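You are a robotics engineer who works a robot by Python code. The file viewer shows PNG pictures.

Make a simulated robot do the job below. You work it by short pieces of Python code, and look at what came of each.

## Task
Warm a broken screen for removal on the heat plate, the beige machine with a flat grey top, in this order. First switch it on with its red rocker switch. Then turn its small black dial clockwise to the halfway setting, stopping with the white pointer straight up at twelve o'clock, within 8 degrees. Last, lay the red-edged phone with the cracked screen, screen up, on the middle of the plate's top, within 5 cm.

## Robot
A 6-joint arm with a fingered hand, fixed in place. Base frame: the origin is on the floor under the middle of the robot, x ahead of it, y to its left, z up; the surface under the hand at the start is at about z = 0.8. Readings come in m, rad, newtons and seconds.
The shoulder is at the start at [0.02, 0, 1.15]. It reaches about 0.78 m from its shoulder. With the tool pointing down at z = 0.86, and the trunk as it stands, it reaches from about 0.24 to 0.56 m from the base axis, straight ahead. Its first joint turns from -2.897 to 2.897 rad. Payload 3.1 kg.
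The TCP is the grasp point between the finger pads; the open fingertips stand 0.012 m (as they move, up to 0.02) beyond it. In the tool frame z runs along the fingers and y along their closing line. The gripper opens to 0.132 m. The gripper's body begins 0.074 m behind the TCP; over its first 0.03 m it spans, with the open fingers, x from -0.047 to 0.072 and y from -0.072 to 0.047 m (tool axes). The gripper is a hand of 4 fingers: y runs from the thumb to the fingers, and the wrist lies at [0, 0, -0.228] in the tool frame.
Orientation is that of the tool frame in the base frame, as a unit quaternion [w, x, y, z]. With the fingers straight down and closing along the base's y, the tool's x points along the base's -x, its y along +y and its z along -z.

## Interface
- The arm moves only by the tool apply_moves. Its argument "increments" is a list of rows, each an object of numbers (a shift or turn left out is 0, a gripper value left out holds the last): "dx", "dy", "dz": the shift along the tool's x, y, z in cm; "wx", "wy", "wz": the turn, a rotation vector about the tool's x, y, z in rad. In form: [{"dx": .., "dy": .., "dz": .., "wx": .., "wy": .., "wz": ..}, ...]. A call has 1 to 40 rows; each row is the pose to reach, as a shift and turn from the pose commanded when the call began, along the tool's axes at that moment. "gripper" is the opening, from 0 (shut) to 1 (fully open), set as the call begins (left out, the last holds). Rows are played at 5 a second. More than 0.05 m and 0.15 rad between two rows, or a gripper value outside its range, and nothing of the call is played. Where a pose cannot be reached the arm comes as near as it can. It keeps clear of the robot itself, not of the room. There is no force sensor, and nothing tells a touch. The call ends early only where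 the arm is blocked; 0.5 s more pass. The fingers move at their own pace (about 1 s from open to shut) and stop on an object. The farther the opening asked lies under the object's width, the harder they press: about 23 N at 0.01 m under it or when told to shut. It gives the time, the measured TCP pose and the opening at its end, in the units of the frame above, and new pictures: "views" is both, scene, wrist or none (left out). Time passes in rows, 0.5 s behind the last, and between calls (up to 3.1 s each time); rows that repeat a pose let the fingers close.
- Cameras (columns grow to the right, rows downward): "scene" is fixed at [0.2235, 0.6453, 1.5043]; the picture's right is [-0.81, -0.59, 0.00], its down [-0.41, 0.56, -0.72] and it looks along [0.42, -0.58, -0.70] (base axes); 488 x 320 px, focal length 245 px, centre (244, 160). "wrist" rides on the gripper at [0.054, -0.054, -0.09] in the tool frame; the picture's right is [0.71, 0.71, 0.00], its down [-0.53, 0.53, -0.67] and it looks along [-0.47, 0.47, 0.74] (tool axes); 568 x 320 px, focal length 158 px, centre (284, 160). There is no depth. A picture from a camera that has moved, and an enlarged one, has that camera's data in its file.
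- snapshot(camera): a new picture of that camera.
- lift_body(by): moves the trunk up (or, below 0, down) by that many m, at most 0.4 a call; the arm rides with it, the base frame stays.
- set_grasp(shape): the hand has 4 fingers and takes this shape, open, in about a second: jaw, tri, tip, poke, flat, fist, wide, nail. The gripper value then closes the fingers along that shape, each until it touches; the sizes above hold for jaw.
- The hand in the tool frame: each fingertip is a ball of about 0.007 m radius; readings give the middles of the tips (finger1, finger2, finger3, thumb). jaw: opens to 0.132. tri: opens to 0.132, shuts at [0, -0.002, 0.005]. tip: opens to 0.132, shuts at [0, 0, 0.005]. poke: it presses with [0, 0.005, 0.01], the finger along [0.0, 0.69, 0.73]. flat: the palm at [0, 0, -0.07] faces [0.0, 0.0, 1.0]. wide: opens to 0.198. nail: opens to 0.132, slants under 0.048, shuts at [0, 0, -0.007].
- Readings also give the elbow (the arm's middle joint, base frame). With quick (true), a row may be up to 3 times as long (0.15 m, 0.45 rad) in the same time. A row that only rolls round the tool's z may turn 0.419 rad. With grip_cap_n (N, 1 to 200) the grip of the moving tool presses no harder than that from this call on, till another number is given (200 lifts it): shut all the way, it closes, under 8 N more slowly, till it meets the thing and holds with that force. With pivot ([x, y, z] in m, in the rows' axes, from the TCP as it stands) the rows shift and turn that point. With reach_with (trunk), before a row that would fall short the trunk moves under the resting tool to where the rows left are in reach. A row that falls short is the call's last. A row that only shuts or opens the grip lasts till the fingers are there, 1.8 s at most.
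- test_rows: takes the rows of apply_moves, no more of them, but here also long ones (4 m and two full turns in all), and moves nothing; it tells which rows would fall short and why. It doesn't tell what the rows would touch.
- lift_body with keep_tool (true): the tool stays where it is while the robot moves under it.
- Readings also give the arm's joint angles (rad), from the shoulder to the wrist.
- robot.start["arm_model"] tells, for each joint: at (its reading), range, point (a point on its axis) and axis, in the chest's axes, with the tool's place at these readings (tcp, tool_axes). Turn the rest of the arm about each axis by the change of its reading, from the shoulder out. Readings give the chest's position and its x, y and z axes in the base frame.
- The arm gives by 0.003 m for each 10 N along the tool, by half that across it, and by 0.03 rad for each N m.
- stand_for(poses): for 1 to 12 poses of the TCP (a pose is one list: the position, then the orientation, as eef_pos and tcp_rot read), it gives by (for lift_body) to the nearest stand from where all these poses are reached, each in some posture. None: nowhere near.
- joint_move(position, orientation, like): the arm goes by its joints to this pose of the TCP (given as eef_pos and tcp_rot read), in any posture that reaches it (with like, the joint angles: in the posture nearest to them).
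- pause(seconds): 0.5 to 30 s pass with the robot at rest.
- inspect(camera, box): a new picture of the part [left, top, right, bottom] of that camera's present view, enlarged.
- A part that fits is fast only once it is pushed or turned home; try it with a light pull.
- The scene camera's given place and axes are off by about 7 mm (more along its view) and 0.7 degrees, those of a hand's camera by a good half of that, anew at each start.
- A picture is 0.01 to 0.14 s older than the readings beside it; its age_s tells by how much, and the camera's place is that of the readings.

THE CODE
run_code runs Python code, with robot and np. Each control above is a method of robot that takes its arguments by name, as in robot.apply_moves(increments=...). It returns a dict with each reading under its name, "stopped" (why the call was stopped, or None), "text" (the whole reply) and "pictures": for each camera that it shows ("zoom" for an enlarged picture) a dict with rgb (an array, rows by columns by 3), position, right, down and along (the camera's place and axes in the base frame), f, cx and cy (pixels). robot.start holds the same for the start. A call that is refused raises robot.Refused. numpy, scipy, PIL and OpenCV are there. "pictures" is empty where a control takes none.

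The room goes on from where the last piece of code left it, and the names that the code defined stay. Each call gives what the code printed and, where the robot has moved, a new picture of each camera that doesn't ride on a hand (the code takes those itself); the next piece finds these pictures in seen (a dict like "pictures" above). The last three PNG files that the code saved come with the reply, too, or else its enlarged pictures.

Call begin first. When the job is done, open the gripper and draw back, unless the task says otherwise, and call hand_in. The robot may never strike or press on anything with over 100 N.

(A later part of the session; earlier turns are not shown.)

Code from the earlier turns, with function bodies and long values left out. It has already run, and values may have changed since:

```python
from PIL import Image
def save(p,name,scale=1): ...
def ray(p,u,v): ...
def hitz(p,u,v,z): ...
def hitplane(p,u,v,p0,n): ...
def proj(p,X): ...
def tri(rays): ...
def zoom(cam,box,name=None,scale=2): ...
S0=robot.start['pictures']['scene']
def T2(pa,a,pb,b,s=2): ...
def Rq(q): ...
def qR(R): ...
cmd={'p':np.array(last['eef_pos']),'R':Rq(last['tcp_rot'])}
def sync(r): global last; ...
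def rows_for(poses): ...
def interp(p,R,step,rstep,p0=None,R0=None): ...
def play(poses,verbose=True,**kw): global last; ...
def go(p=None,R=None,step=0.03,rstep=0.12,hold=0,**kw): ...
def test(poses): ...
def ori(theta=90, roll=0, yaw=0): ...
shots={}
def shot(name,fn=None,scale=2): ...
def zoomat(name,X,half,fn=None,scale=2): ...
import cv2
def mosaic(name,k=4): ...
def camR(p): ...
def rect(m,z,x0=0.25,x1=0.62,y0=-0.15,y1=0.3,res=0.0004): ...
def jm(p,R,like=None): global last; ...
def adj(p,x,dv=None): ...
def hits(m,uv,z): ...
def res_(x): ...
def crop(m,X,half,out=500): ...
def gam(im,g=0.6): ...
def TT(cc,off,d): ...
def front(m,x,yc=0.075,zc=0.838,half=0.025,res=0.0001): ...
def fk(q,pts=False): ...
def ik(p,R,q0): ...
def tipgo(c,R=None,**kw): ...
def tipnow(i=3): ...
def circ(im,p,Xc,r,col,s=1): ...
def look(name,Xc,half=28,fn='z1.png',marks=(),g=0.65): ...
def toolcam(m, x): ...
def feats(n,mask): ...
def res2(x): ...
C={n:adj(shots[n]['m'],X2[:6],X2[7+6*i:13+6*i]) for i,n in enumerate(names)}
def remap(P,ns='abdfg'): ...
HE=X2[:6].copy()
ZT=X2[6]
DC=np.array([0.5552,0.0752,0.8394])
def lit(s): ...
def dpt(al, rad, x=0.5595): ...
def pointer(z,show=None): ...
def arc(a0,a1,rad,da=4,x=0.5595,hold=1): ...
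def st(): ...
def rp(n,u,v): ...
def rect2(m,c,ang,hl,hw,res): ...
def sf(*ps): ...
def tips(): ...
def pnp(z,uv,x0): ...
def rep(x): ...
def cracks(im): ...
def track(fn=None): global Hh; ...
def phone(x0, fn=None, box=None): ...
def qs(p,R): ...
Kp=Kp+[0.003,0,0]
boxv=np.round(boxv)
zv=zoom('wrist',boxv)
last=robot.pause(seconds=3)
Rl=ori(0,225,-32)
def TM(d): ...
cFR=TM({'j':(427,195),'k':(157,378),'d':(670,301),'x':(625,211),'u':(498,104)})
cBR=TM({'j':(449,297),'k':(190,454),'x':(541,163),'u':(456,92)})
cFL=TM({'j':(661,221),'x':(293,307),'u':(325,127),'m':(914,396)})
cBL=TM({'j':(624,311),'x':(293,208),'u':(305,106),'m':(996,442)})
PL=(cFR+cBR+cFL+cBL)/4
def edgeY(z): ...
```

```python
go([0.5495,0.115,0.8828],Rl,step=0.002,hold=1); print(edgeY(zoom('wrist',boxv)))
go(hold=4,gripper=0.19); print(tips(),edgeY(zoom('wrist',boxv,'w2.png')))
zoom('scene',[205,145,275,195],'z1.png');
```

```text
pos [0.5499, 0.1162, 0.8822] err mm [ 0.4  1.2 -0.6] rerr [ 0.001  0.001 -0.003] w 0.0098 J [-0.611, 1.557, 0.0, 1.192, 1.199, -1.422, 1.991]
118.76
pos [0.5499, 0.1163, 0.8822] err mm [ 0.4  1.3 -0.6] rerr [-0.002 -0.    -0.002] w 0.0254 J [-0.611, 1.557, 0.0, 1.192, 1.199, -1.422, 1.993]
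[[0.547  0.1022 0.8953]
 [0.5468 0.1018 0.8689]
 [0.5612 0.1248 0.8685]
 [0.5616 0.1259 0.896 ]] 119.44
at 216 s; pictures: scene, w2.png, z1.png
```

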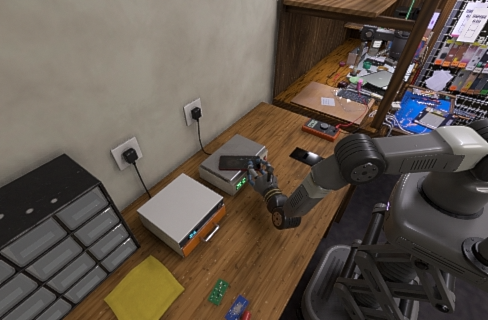

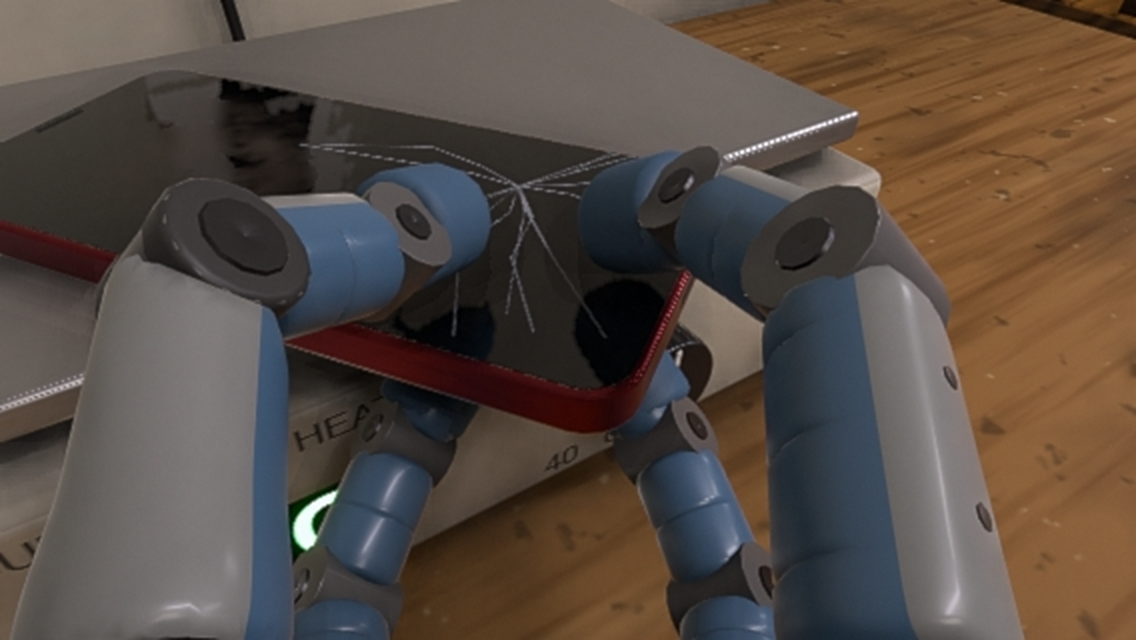

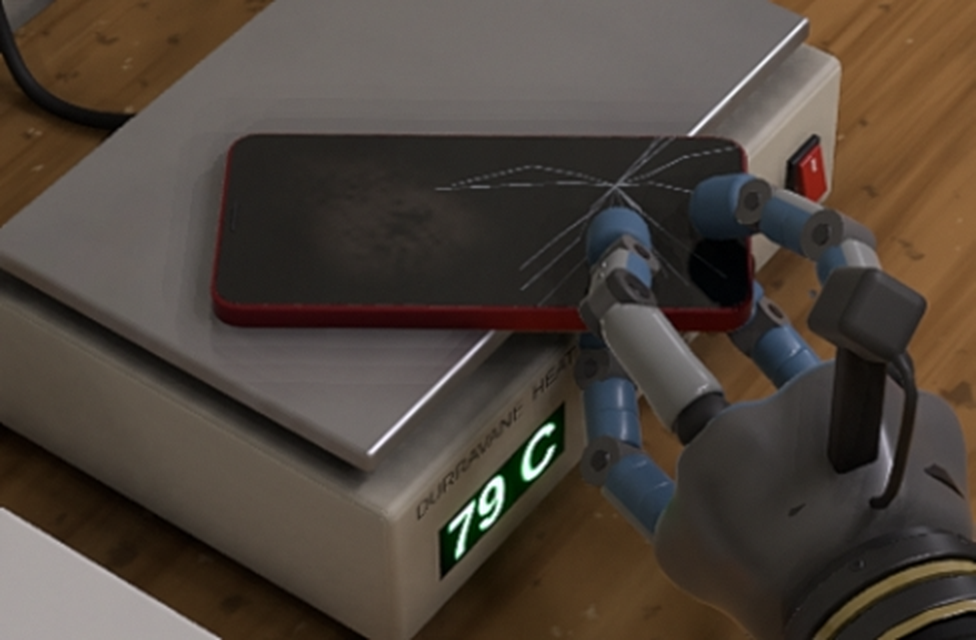

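```python
Zl=Rl[:,2]
go(cmd['p']-0.015*Zl,step=0.004)
go(cmd['p']-0.04*Zl,step=0.008,gripper=0.26)
go([0.46,0.12,0.885],ori(0,225,-20),step=0.012,gripper=0.8,hold=3)
mosaic('y'); C['y']=adj(shots['y']['m'],HE); save(C['y'],'w.png',0.5)
z=look('t',DC,27,fn='z2.png'); 
try: print(pointer(z)[:2])
except Exception as e: print(e)
zoom('scene',[195,130,295,200],'z1.png');
```

```text
pos [0.5361, 0.1236, 0.881] err mm [-0.7  0.7 -1.8] rerr [-0.002 -0.    -0.002] w 0.0254 J [-0.646, 1.545, 0.0, 1.23, 1.227, -1.443, 2.014]
pos [0.5035, 0.1431, 0.8823] err mm [ 0.6 -1.  -0.5] rerr [-0.001 -0.001 -0.   ] w 0.034 J [-0.74, 1.52, 0.0, 1.309, 1.311, -1.489, 2.056]
pos [0.4605, 0.1195, 0.8864] err mm [ 0.5 -0.5  1.4] rerr [0.    0.003 0.004] w 0.1031 J [-0.717, 1.421, 0.0, 1.765, 1.063, -1.59, 2.395]
(np.float64(3.7), np.float64(9.4))
at 220 s; pictures: scene, w.png, z2.png, z1.png
```

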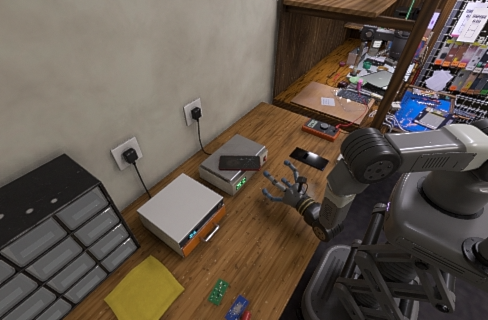

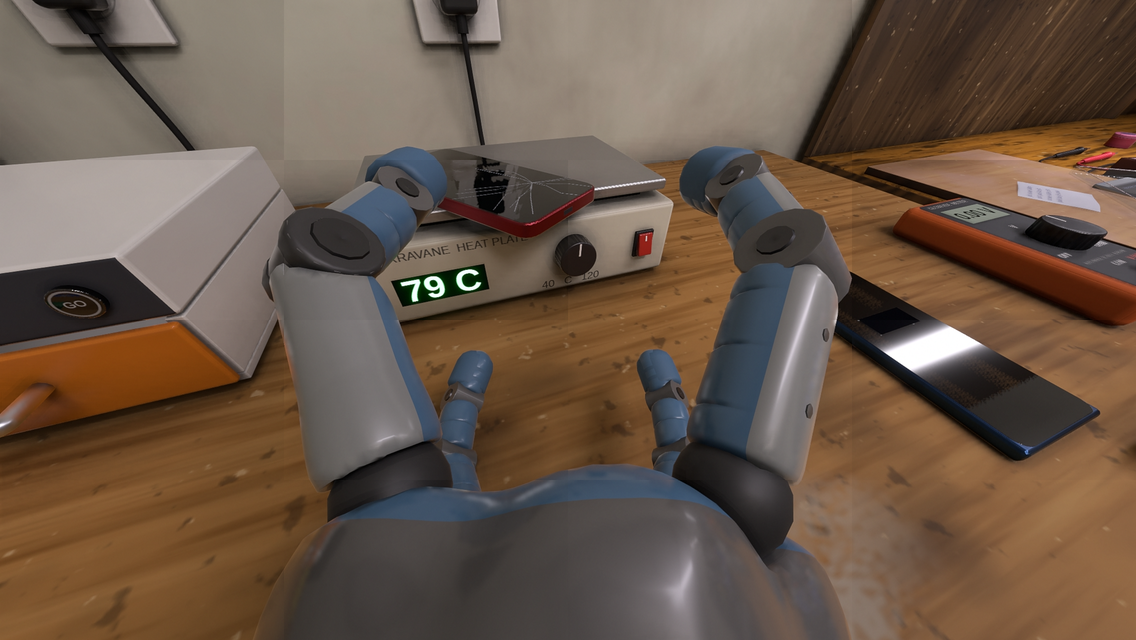

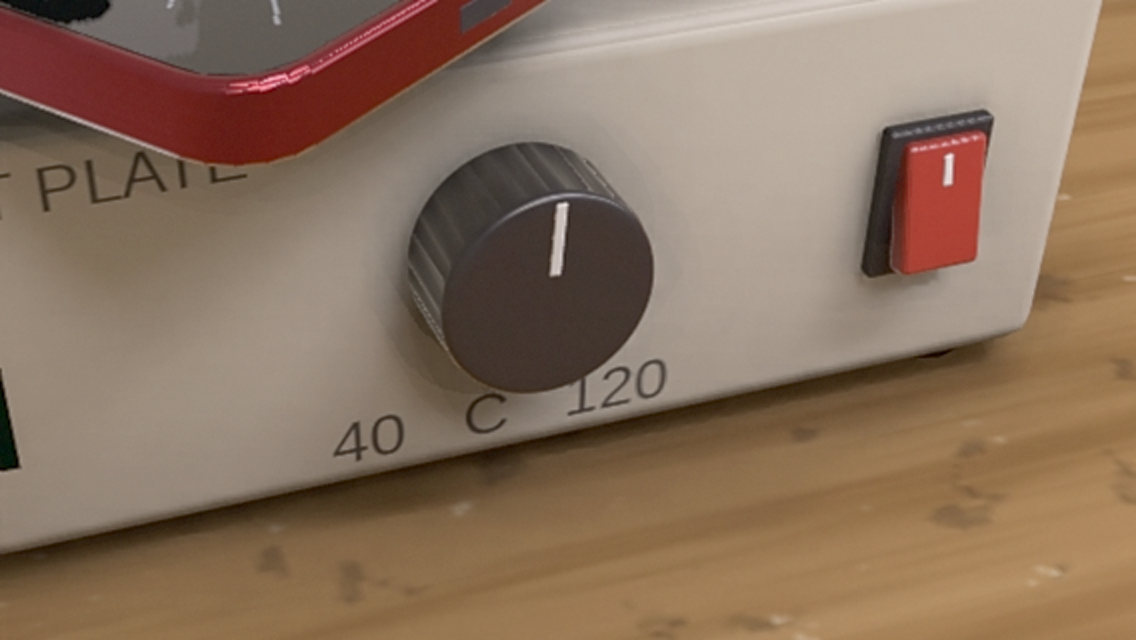

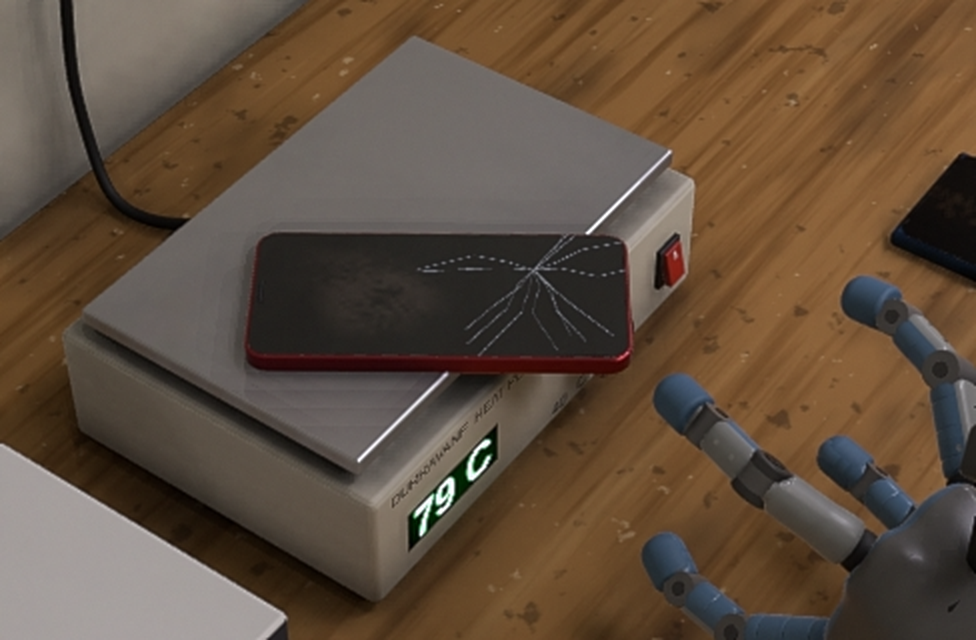

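```python
ZP=0.8795
def scene_phone(fn='z1.png',x0=None):
    z=zoom('scene',[195,130,295,200])
    cs_=np.array([hitz(z,u/2,v/2,ZP) for u,v in [(671,151),(415,37),(82,315),(359,462)]]); pc=cs_.mean(0)
    im=rect2(z,[pc[0],pc[1],ZP+0.0076],0,0.14,0.14,0.0004)
    im=gam(im).copy()
    for c in cs_: cv2.circle(im,(int(350+(c[0]-pc[0])/0.0004),int(350-(c[1]-pc[1])/0.0004)),3,(0,255,255),-1)
    cv2.drawMarker(im,(350,350),(0,255,0))
    if x0 is not None:
        u=np.array([np.cos(np.radians(x0[2])),np.sin(np.radians(x0[2]))]);v=np.array([-u[1],u[0]])
        pts=np.array([np.array(x0[:2])-PL[:2]+a*u*0.0735+b*v*0.035 for a,b in[(1,1),(1,-1),(-1,-1),(-1,1)]])
        cv2.polylines(im,[np.c_[350+pts[:,0]/0.0004,350-pts[:,1]/0.0004].astype('i4')],True,(0,255,0),1)
    Image.fromarray(np.hstack([im,cv2.resize(z['rgb'],(1068,700),interpolation=cv2.INTER_CUBIC)])).save(fn)
    return cs_
print('UV corner',hitz(C['j'],2*735,2*163,ZT),hitz(C['x'],2*193,2*500,ZT))
Rf=ori(30,225,0); OP=0.645
go([0.46,0.15,0.93],ori(10,225,-10),gripper=OP)
go([0.48,0.17,0.95],Rf,hold=2); print(tips())
print(scene_phone(x0=(0.603,0.1325,36)))
mosaic('z'); C['z']=adj(shots['z']['m'],HE); save(C['z'],'w.png',0.5)
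```

```text
UV corner [0.5511 0.2967 0.8017] [0.5535 0.2937 0.8017]
pos [0.4601, 0.1497, 0.9283] err mm [ 0.1 -0.3 -1.7] rerr [-0.007  0.003  0.005] w 0.0865 J [-0.709, 1.115, 0.0, 2.053, 0.876, -1.412, 2.372]
pos [0.4798, 0.1698, 0.9508] err mm [-0.2 -0.2  0.8] rerr [-0.005  0.002 -0.001] w 0.0842 J [-0.574, 0.785, 0.0, 2.128, 0.674, -0.86, 2.185]
[[0.5004 0.1358 0.9791]
 [0.4668 0.1356 0.9183]
 [0.4674 0.2047 0.9178]
 [0.5014 0.2041 0.9779]]
[[0.5819 0.0193 0.8795]
 [0.7164 0.0217 0.8795]
 [0.7151 0.2381 0.8795]
 [0.5802 0.2335 0.8795]]
at 222 s; pictures: scene, z1.png, w.png
```

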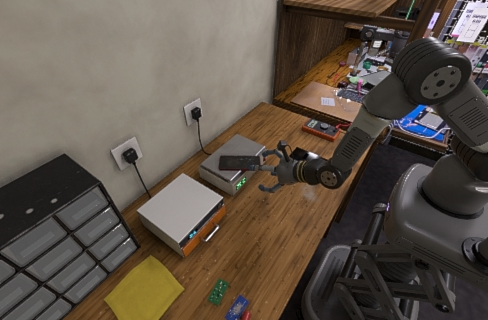

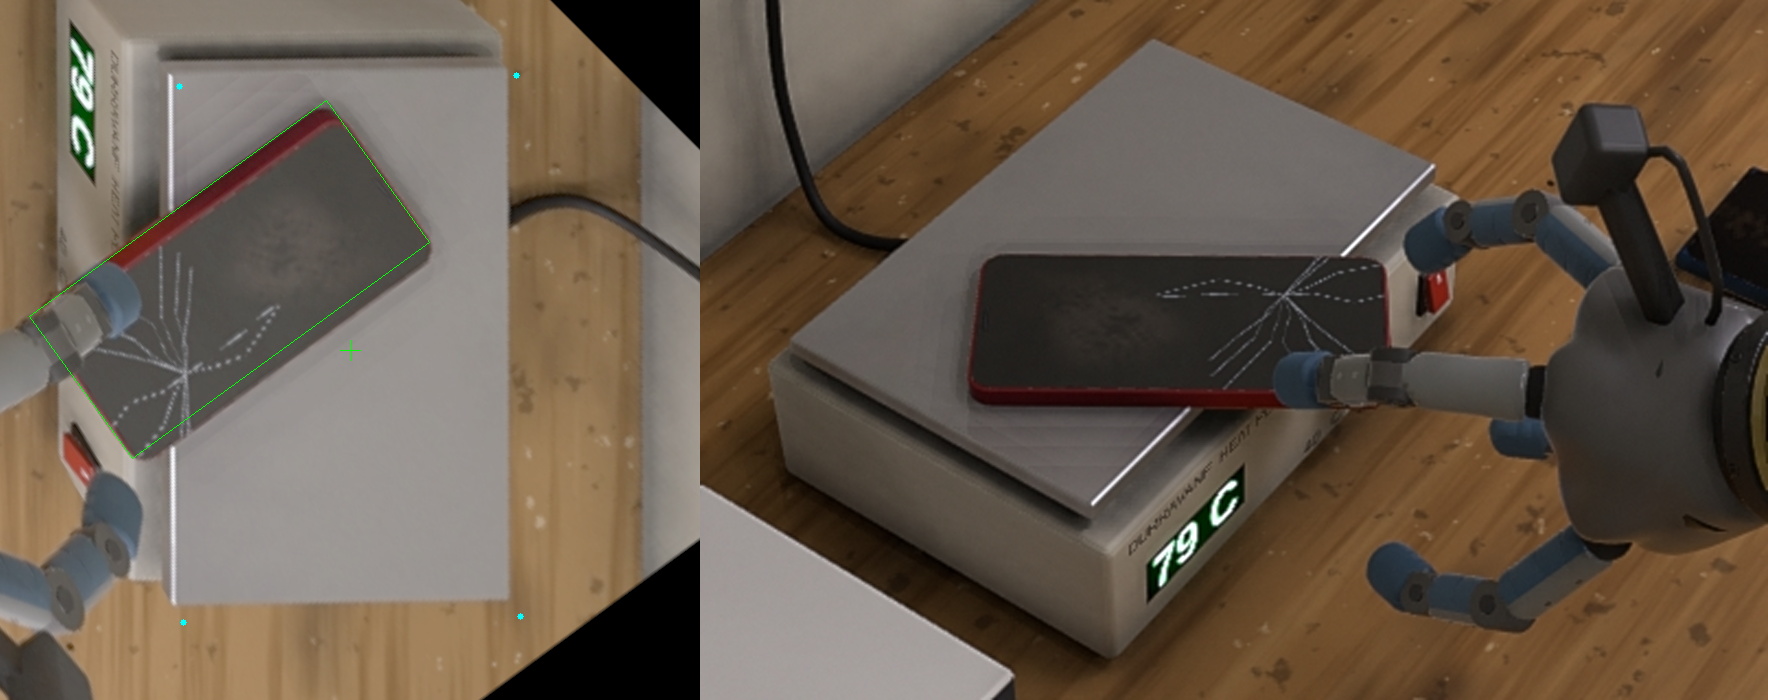

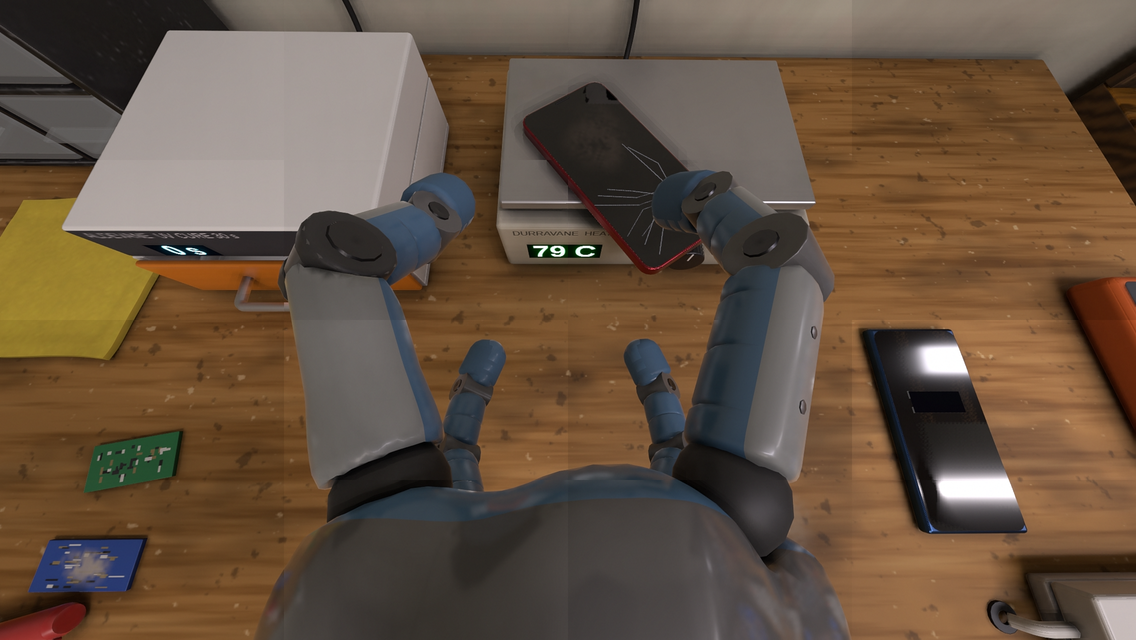

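```python
print('crack tips',tri([ray(C['z'],2*622,2*145),ray(C['y'],2*467,2*166)]))
def topview(name,x0,fn='rect.png'):
    m=C[name]; im=gam(rect2(m,[PL[0]-0.02,PL[1],ZP+0.0076],0,0.13,0.13,0.0003)).copy(); h=im.shape[0]/2
    px=lambda P:np.c_[h+(P[:,0]-PL[0]+0.02)/0.0003,h-(P[:,1]-PL[1])/0.0003].astype('i4')
    u=np.array([np.cos(np.radians(x0[2])),np.sin(np.radians(x0[2]))]);v=np.array([-u[1],u[0]])
    cv2.polylines(im,[px(np.array([np.array(x0[:2])+a*u*0.0735+b*v*0.035 for a,b in[(1,1),(1,-1),(-1,-1),(-1,1)]]))],True,(0,255,0),1)
    cv2.drawMarker(im,tuple(px(PL[None])[0].tolist()),(255,255,0)); Image.fromarray(im).save(fn)
topview('z',(0.604,0.130,36))
RT=np.array(last['fingertips'][1])   # lower right tip in the tool frame
def rt(P,R=None): 
    R=Rf if R is None else R; return (np.array(P)-R@RT,R)
def uv_(a): return np.array([np.cos(np.radians(a)),np.sin(np.radians(a))]),np.array([-np.sin(np.radians(a)),np.cos(np.radians(a))])
c0=np.array([0.604,0.130]); u0,v0=uv_(36); a_c=-0.047; Pc=c0+0.039*u0
def tp(ang,gap=0): u,v=uv_(ang); return Pc+(a_c-0.039)*u+(0.042+gap)*v
for a in (36,45,55,65,75,80): print(a,tp(a))
st_=tp(36,0.012)
go(*rt([st_[0]-0.02,st_[1],0.90]),step=0.012)
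go(*rt([*st_,0.884]),step=0.005,hold=1); print(tips())
shot('t','w.png'); scene_phone();
```

```text
crack tips (array([0.6158, 0.1338, 0.8907]), [0.002434496627691649, 0.0024344966276916317])
36 [0.5413 0.1364]
45 [0.545  0.1218]
55 [0.5518 0.1066]
65 [0.5611 0.0927]
75 [0.5727 0.0807]
80 [0.5793 0.0755]
pos [0.5278, 0.1802, 0.9342] err mm [0.7 0.1 1.5] rerr [-0.005  0.002 -0.001] w 0.0842 J [-0.525, 0.908, 0.0, 1.899, 0.679, -0.771, 2.112]
pos [0.5477, 0.1796, 0.9162] err mm [ 0.6 -0.5 -0.5] rerr [-0.005  0.002  0.001] w 0.0842 J [-0.499, 0.988, 0.0, 1.792, 0.663, -0.745, 2.098]
[[0.5683 0.1456 0.9446]
 [0.5348 0.1453 0.8837]
 [0.5352 0.2145 0.8832]
 [0.5693 0.2139 0.9433]]
at 225 s; pictures: scene, rect.png, w.png, z1.png
```

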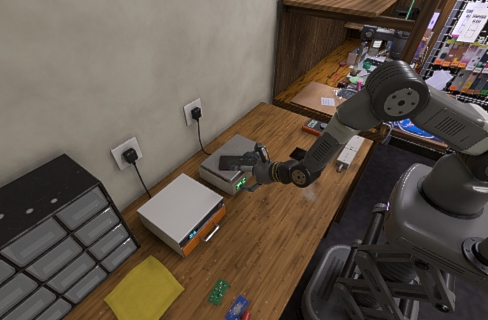

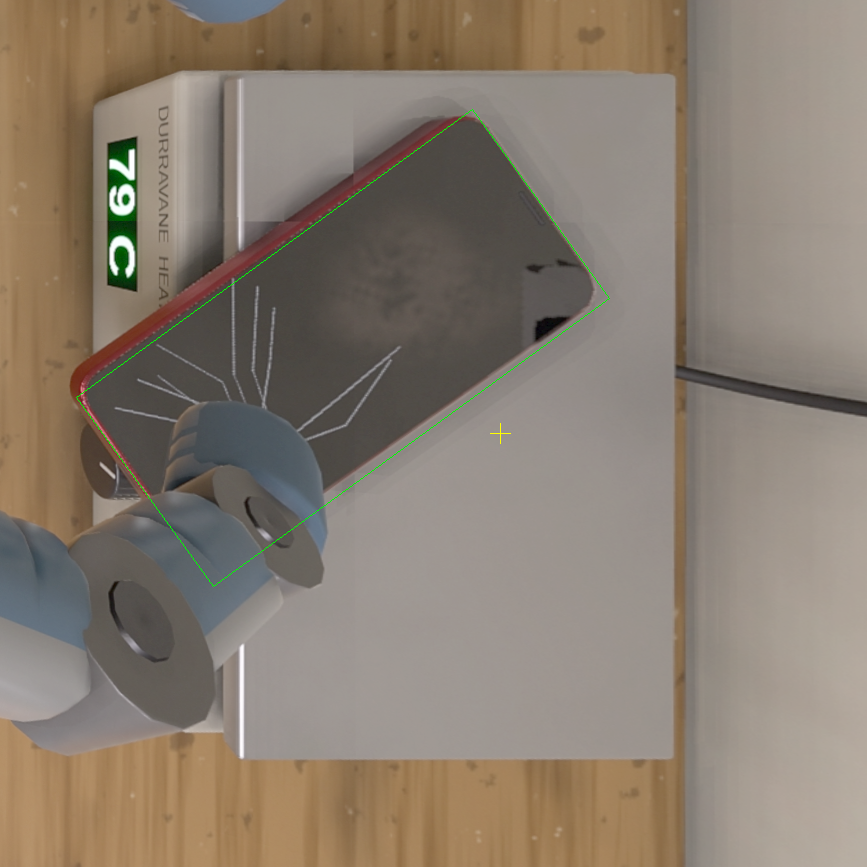

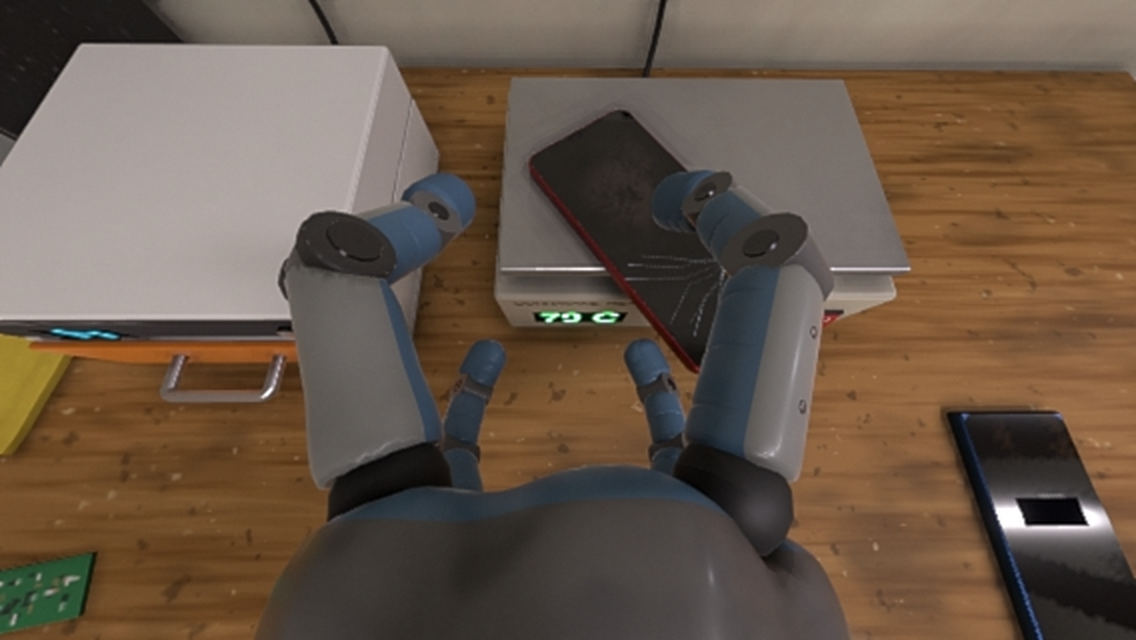

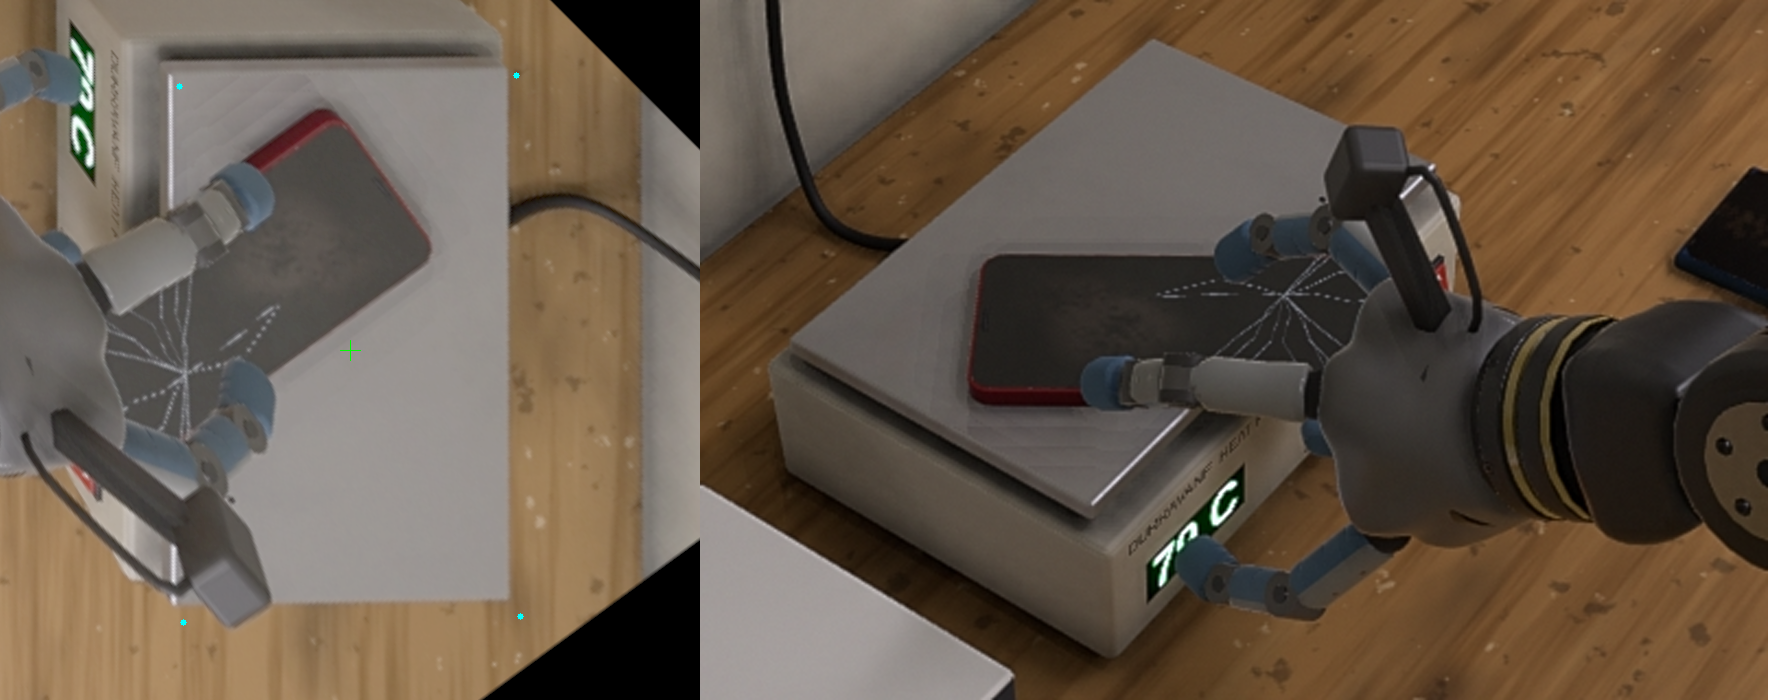

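```python
go(*rt([*tp(36),0.884]),step=0.003)
play([rt([*tp(a),0.884]) for a in np.arange(38,57,2)]+[rt([*tp(56),0.884])])
u,v=uv_(56); cexp=Pc-0.039*u
mosaic('z'); C['z']=adj(shots['z']['m'],HE); topview('z',(*cexp,56)); scene_phone();
```

```text
pos [0.5541, 0.1695, 0.9171] err mm [-0.1 -0.9  0.4] rerr [-0.005  0.002 -0.001] w 0.0842 J [-0.468, 0.99, 0.0, 1.787, 0.628, -0.735, 2.107]
pos [0.5653, 0.1393, 0.9153] err mm [-0.2  0.1 -1.4] rerr [-0.005  0.002 -0.001] w 0.0842 J [-0.38, 0.988, 0.0, 1.798, 0.511, -0.726, 2.154]
at 229 s; pictures: scene, rect.png, z1.png
```

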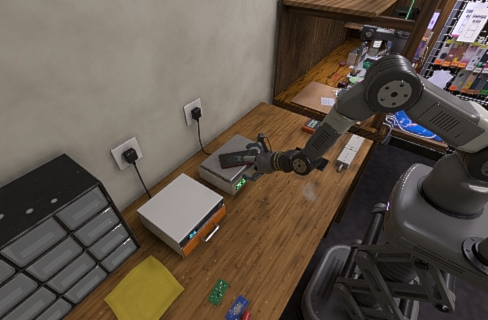

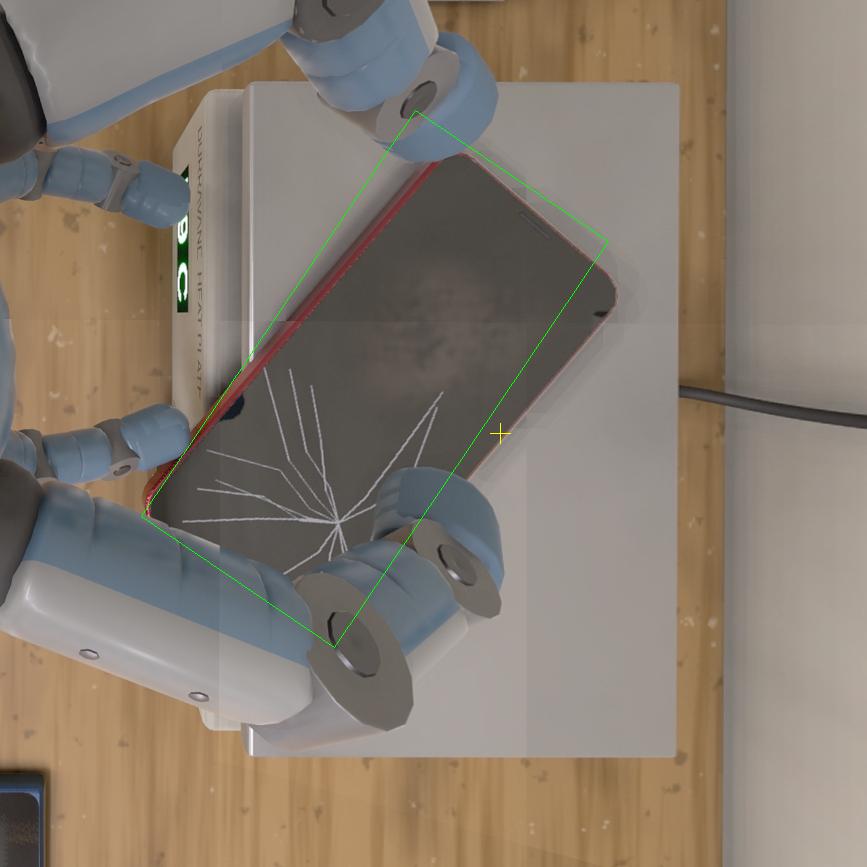

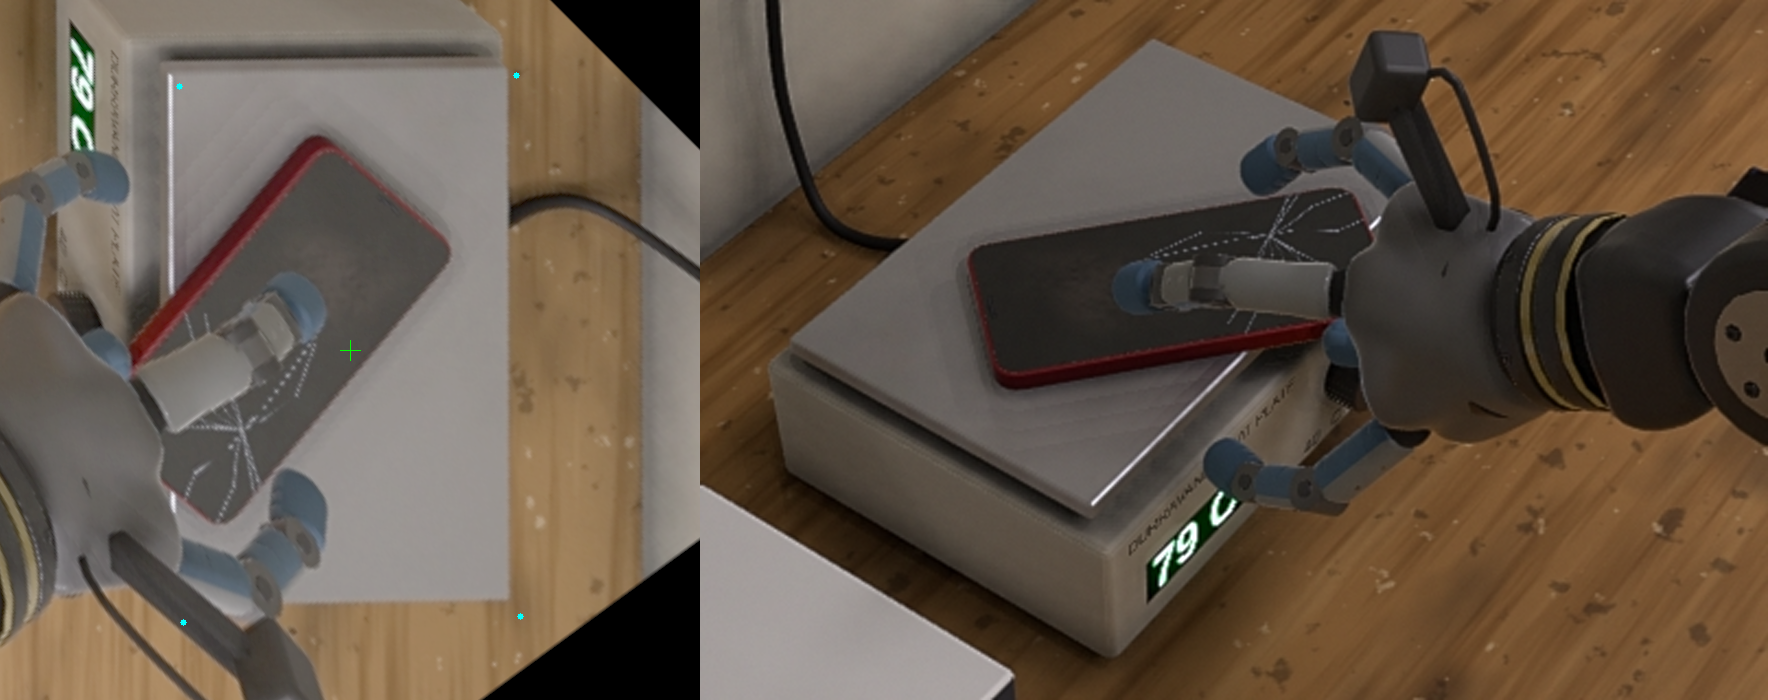

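```python
c1=np.array([0.6183,0.1135]); u,v=uv_(49.7); zt=0.8865
cur=tp(56)
go(*rt([*(cur+0.005*v),0.884]),step=0.003)
A=c1-0.058*u+0.042*v; print(cur,A)
go(*rt([*(A+0.005*v),zt]),step=0.003)
go(*rt([*A,zt]),step=0.003)
u2,v2=uv_(73); B=np.array([0.652,0.100])-0.058*u2+0.041*v2; print(B)
Mid=A+(B-A)*0.55+np.array([-0.002,-0.002])
go(*rt([*Mid,zt]),step=0.003,hold=1); print(tips())
mosaic('z'); C['z']=adj(shots['z']['m'],HE); topview('z',(0.636,0.106,62)); scene_phone();
```

```text
pos [0.5613, 0.1431, 0.9164] err mm [-0.4  0.7 -0.3] rerr [-0.005  0.002 -0.001] w 0.0842 J [-0.393, 0.984, 0.0, 1.808, 0.522, -0.735, 2.154]
[0.5526 0.1051] [0.5488 0.0964]
pos [0.5581, 0.1335, 0.9187] err mm [ 0.3 -0.2 -0.5] rerr [-0.005 -0.    -0.002] w 0.0842 J [-0.374, 0.965, 0.0, 1.845, 0.489, -0.747, 2.175]
pos [0.5615, 0.1315, 0.9185] err mm [-0.1  1.  -0.7] rerr [-0.005  0.001 -0.001] w 0.0842 J [-0.363, 0.969, 0.0, 1.833, 0.482, -0.737, 2.171]
[0.5958 0.0565]
pos [0.586, 0.1065, 0.9192] err mm [ 0.5 -0.1 -0. ] rerr [-0.004  0.003 -0.003] w 0.0842 J [-0.281, 0.993, 0.0, 1.759, 0.398, -0.679, 2.18]
[[0.6065 0.0724 0.9475]
 [0.5729 0.0723 0.8866]
 [0.5736 0.1415 0.8862]
 [0.6077 0.1407 0.9463]]
at 235 s; pictures: scene, rect.png, z1.png
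```

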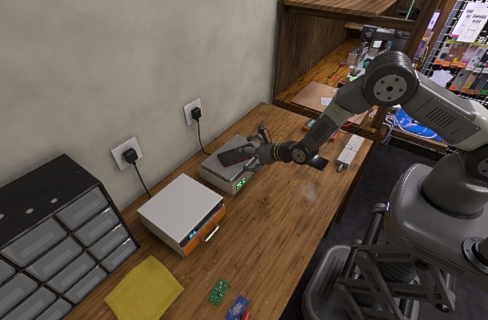

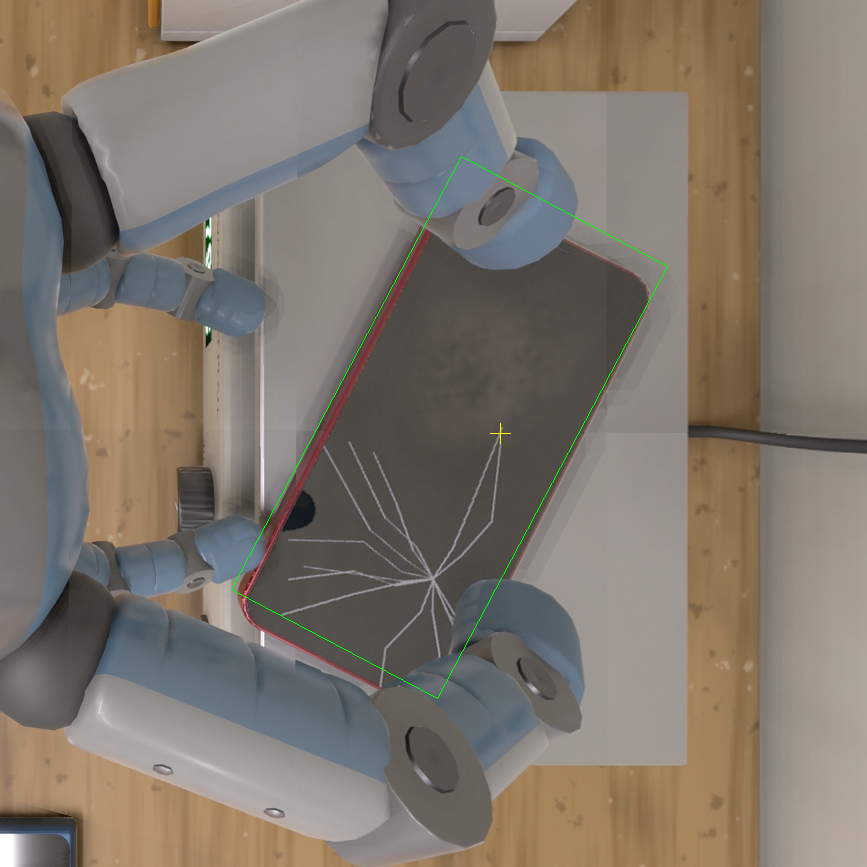

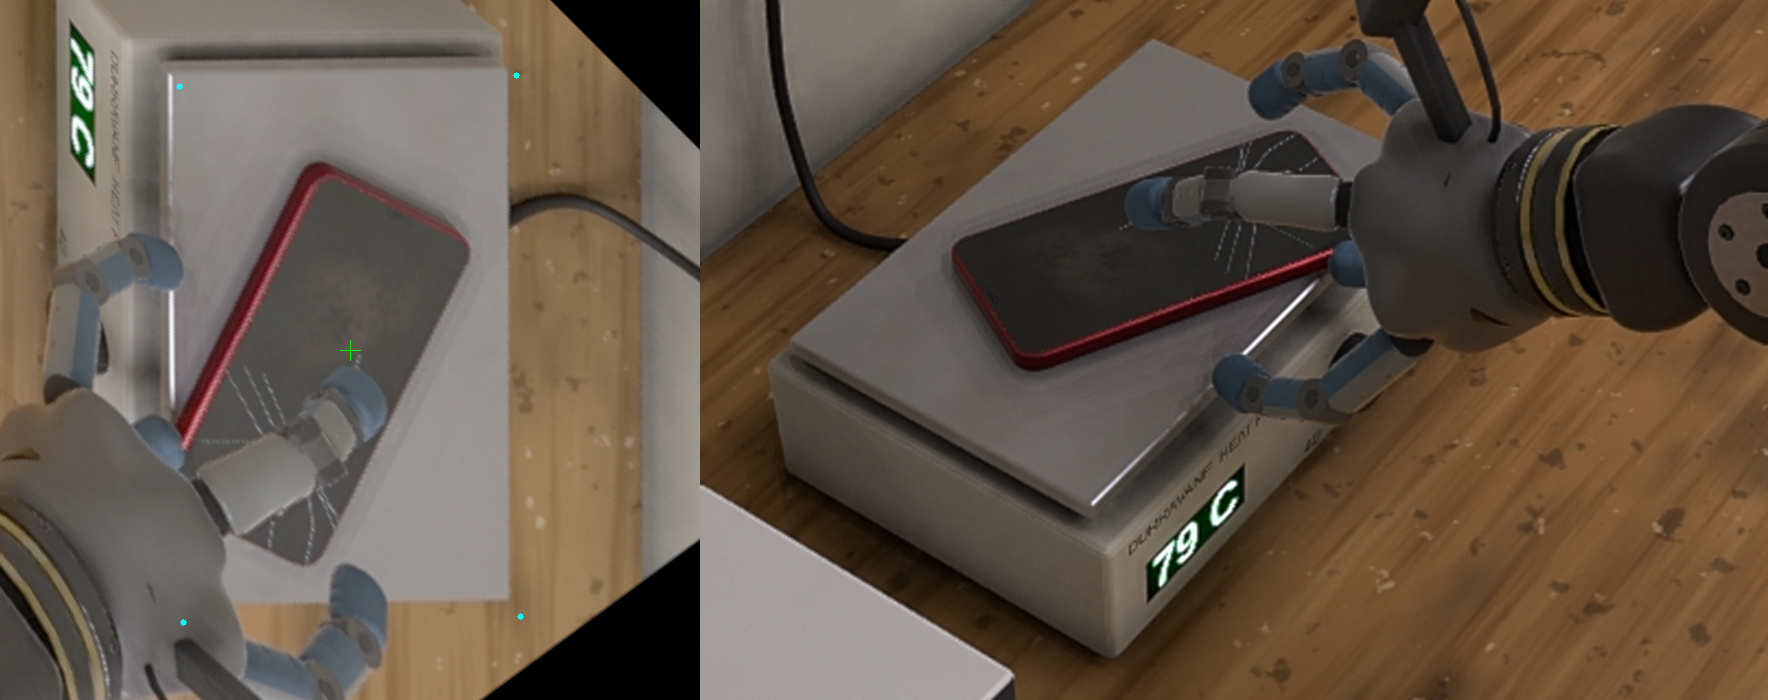

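```python
E1=Mid+np.array([0.014,-0.005]); E2=Mid+np.array([0.028,-0.009])
go(*rt([*E1,0.8873]),step=0.003,hold=1); print(tips()[1:3])
go(*rt([*E2,0.8873]),step=0.003,hold=1); print(tips()[1:3])
mosaic('z'); C['z']=adj(shots['z']['m'],HE); topview('z',(0.652,0.100,76)); scene_phone();
```

```text
pos [0.6008, 0.1012, 0.9204] err mm [ 1.3 -0.4  0.4] rerr [-0.004  0.003 -0.003] w 0.0842 J [-0.26, 1.012, 0.0, 1.696, 0.389, -0.637, 2.166]
[[0.5877 0.067  0.8878]
 [0.5884 0.1362 0.8874]]
pos [0.6131, 0.0962, 0.9185] err mm [-0.4 -1.4 -1.5] rerr [-0.004  0.003 -0.003] w 0.0842 J [-0.241, 1.038, 0.0, 1.632, 0.384, -0.597, 2.154]
[[0.6    0.062  0.8859]
 [0.6007 0.1312 0.8855]]
at 237 s; pictures: scene, rect.png, z1.png
```

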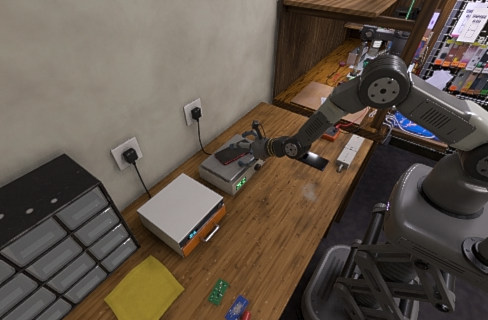

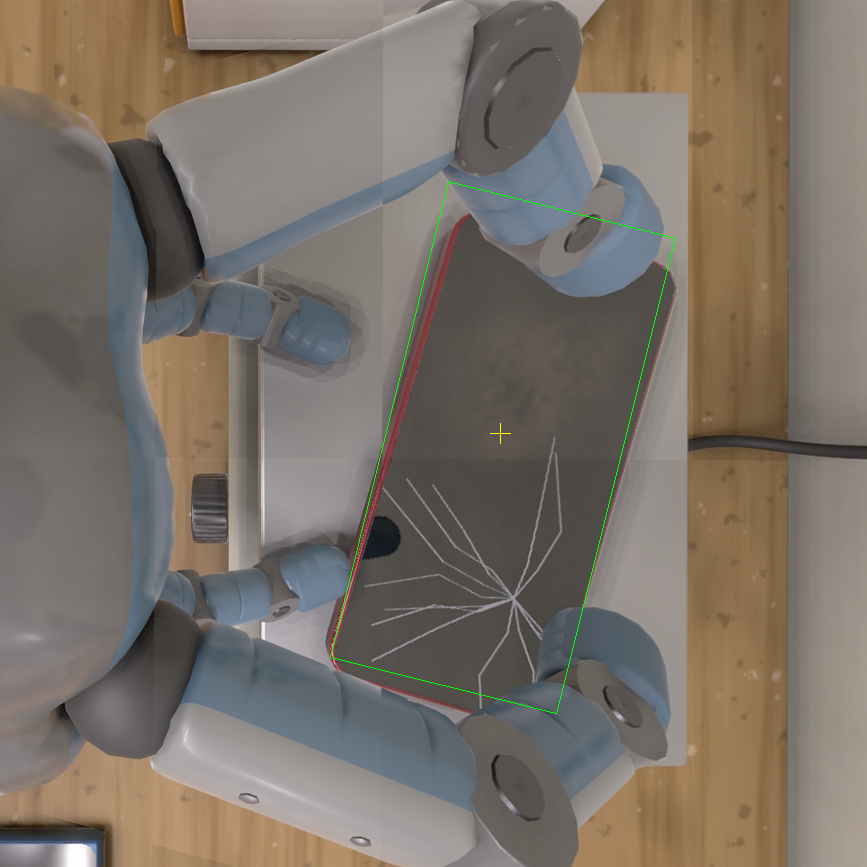

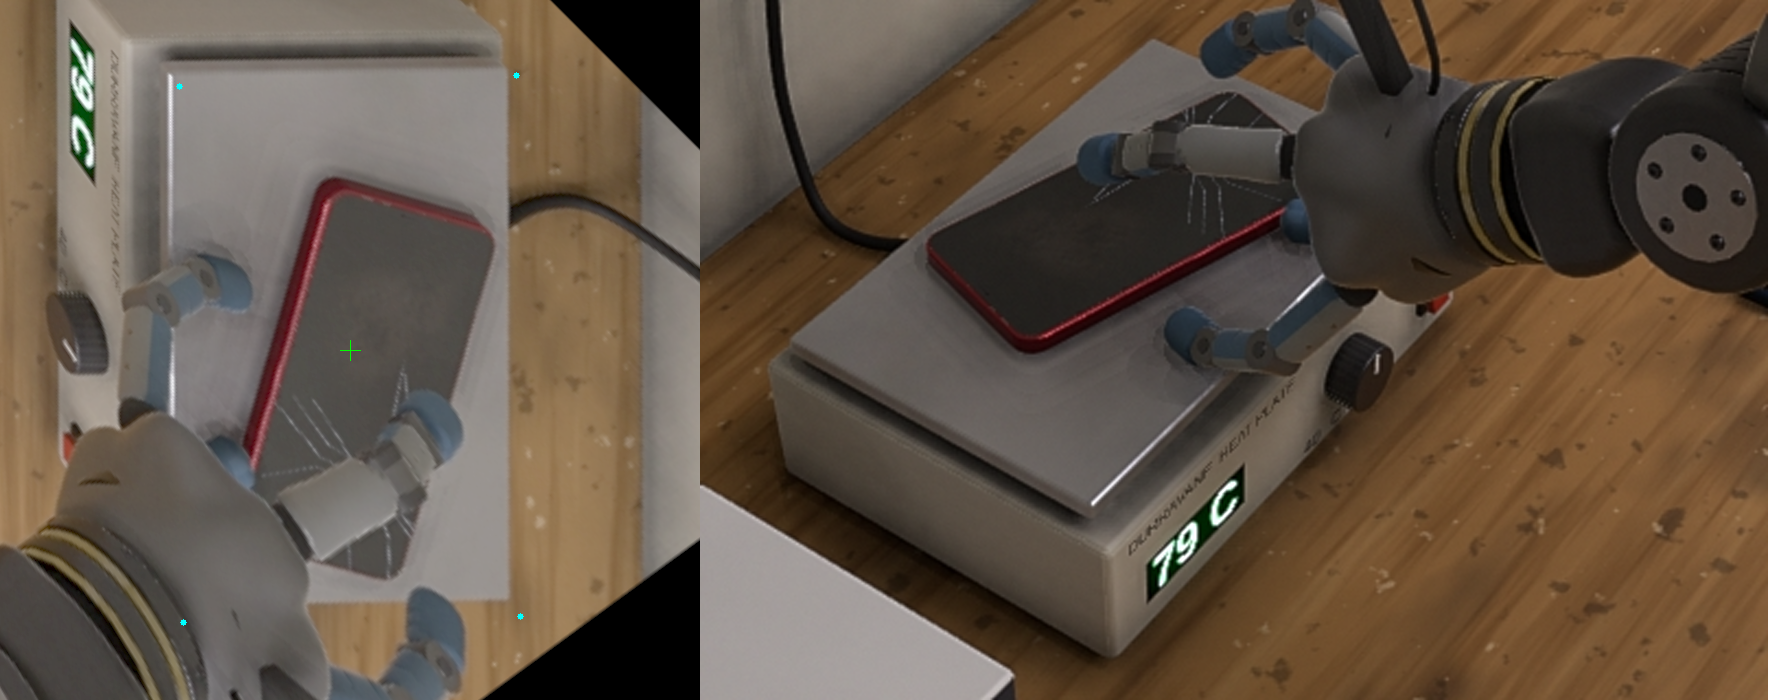

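```python
go(cmd['p']+[-0.008,0,0.004],step=0.003)
go(cmd['p']+[-0.02,0,0.03],step=0.008)
go([0.47,0.08,0.97],step=0.02,gripper=1.0)
go([0.44,0.075,0.90],ori(5,225,0),step=0.02,hold=2)
z=look('t',DC,27,fn=None); a=pointer(z); print('pointer',a[:2])
zoomat('t',[0.58,0.10,0.86],60,'z2.png')
go([0.42,0.06,1.05],ori(25,225,0),step=0.025,hold=2)
last=robot.pause(seconds=5)
mosaic('fin'); C['fin']=adj(shots['fin']['m'],HE)
ZP=0.877; topview('fin',(0.654,0.096,74))
S1=robot.snapshot(camera='scene')['pictures']['scene']
Image.fromarray(np.hstack([S0['rgb'],S1['rgb']])).resize((1952,640),Image.LANCZOS).save('cmp.png')
print(last['text'])
```

```text
pos [0.6044, 0.0975, 0.9233] err mm [-1.1 -0.1 -0.7] rerr [-0.005  0.002 -0.001] w 0.0842 J [-0.246, 1.011, 0.0, 1.681, 0.379, -0.616, 2.164]
pos [0.5844, 0.097, 0.9539] err mm [-1.1 -0.6 -0.1] rerr [-0.005  0.002 -0.001] w 0.0842 J [-0.258, 0.883, 0.0, 1.817, 0.393, -0.628, 2.161]
pos [0.4697, 0.0798, 0.9697] err mm [-0.3 -0.2 -0.3] rerr [-0.006 -0.001 -0.   ] w 0.1314 J [-0.307, 0.656, 0.0, 2.353, 0.339, -0.922, 2.3]
pos [0.4395, 0.0746, 0.8987] err mm [-0.5 -0.4 -1.3] rerr [-0.001  0.002  0.   ] w 0.1314 J [-0.37, 1.328, 0.0, 2.196, 0.384, -1.84, 2.498]
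pointer (np.float64(3.9), np.float64(9.4))
STOP/short t: 243.9
eef_pos: [0.4287, 0.0669, 0.9904]
tcp_rot: [-0.229, 0.743, -0.307, 0.549]
grip_width: 0.1314
shape: jaw
fingertips: [[0.0731, -0.0001, 0.0048], [-0.0001, 0.0716, 0.0049], [-0.0727, -0.0006, 0.0046], [-0.0002, -0.0735, 0.0053]]
joint angles: [-0.332, 0.738, 0.0, 2.56, 0.319, -1.422, 2.41]
elbow: [0.2173, 0.0685, 1.3316]
out of reach, approached as far as the arm can: row 5 (row 5: joint 3 at its end (1 is at the shoulder); short by 0.017 m and 0.035 rad)
joints allow a turn about the tool's z of: [0.524, -5.411]
trunk travel left (down, up): [-0.275, 0.111]
chest position: [0.002, 0.0006, 1.1492]
chest axes: [[1.0, 0.0, -0.0011], [0.0, 1.0, -0.001], [0.0011, 0.001, 1.0]]
Traceback (most recent call last):
  File "code61", line 7, in <module>
    go([0.42,0.06,1.05],ori(25,225,0),step=0.025,hold=2)
    ~~^^^^^^^^^^^^^^^^^^^^^^^^^^^^^^^^^^^^^^^^^^^^^^^^^^
  File "code5", line 32, in go
    return play(ps,**kw)
  File "code5", line 26, in play
    print('STOP/short',r['text']); sync(r); raise RuntimeError('stopped')
                                            ^^^^^^^^^^^^^^^^^^^^^^^^^^^^^
RuntimeError: stopped
at 244 s; pictures: scene, z2.png
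```

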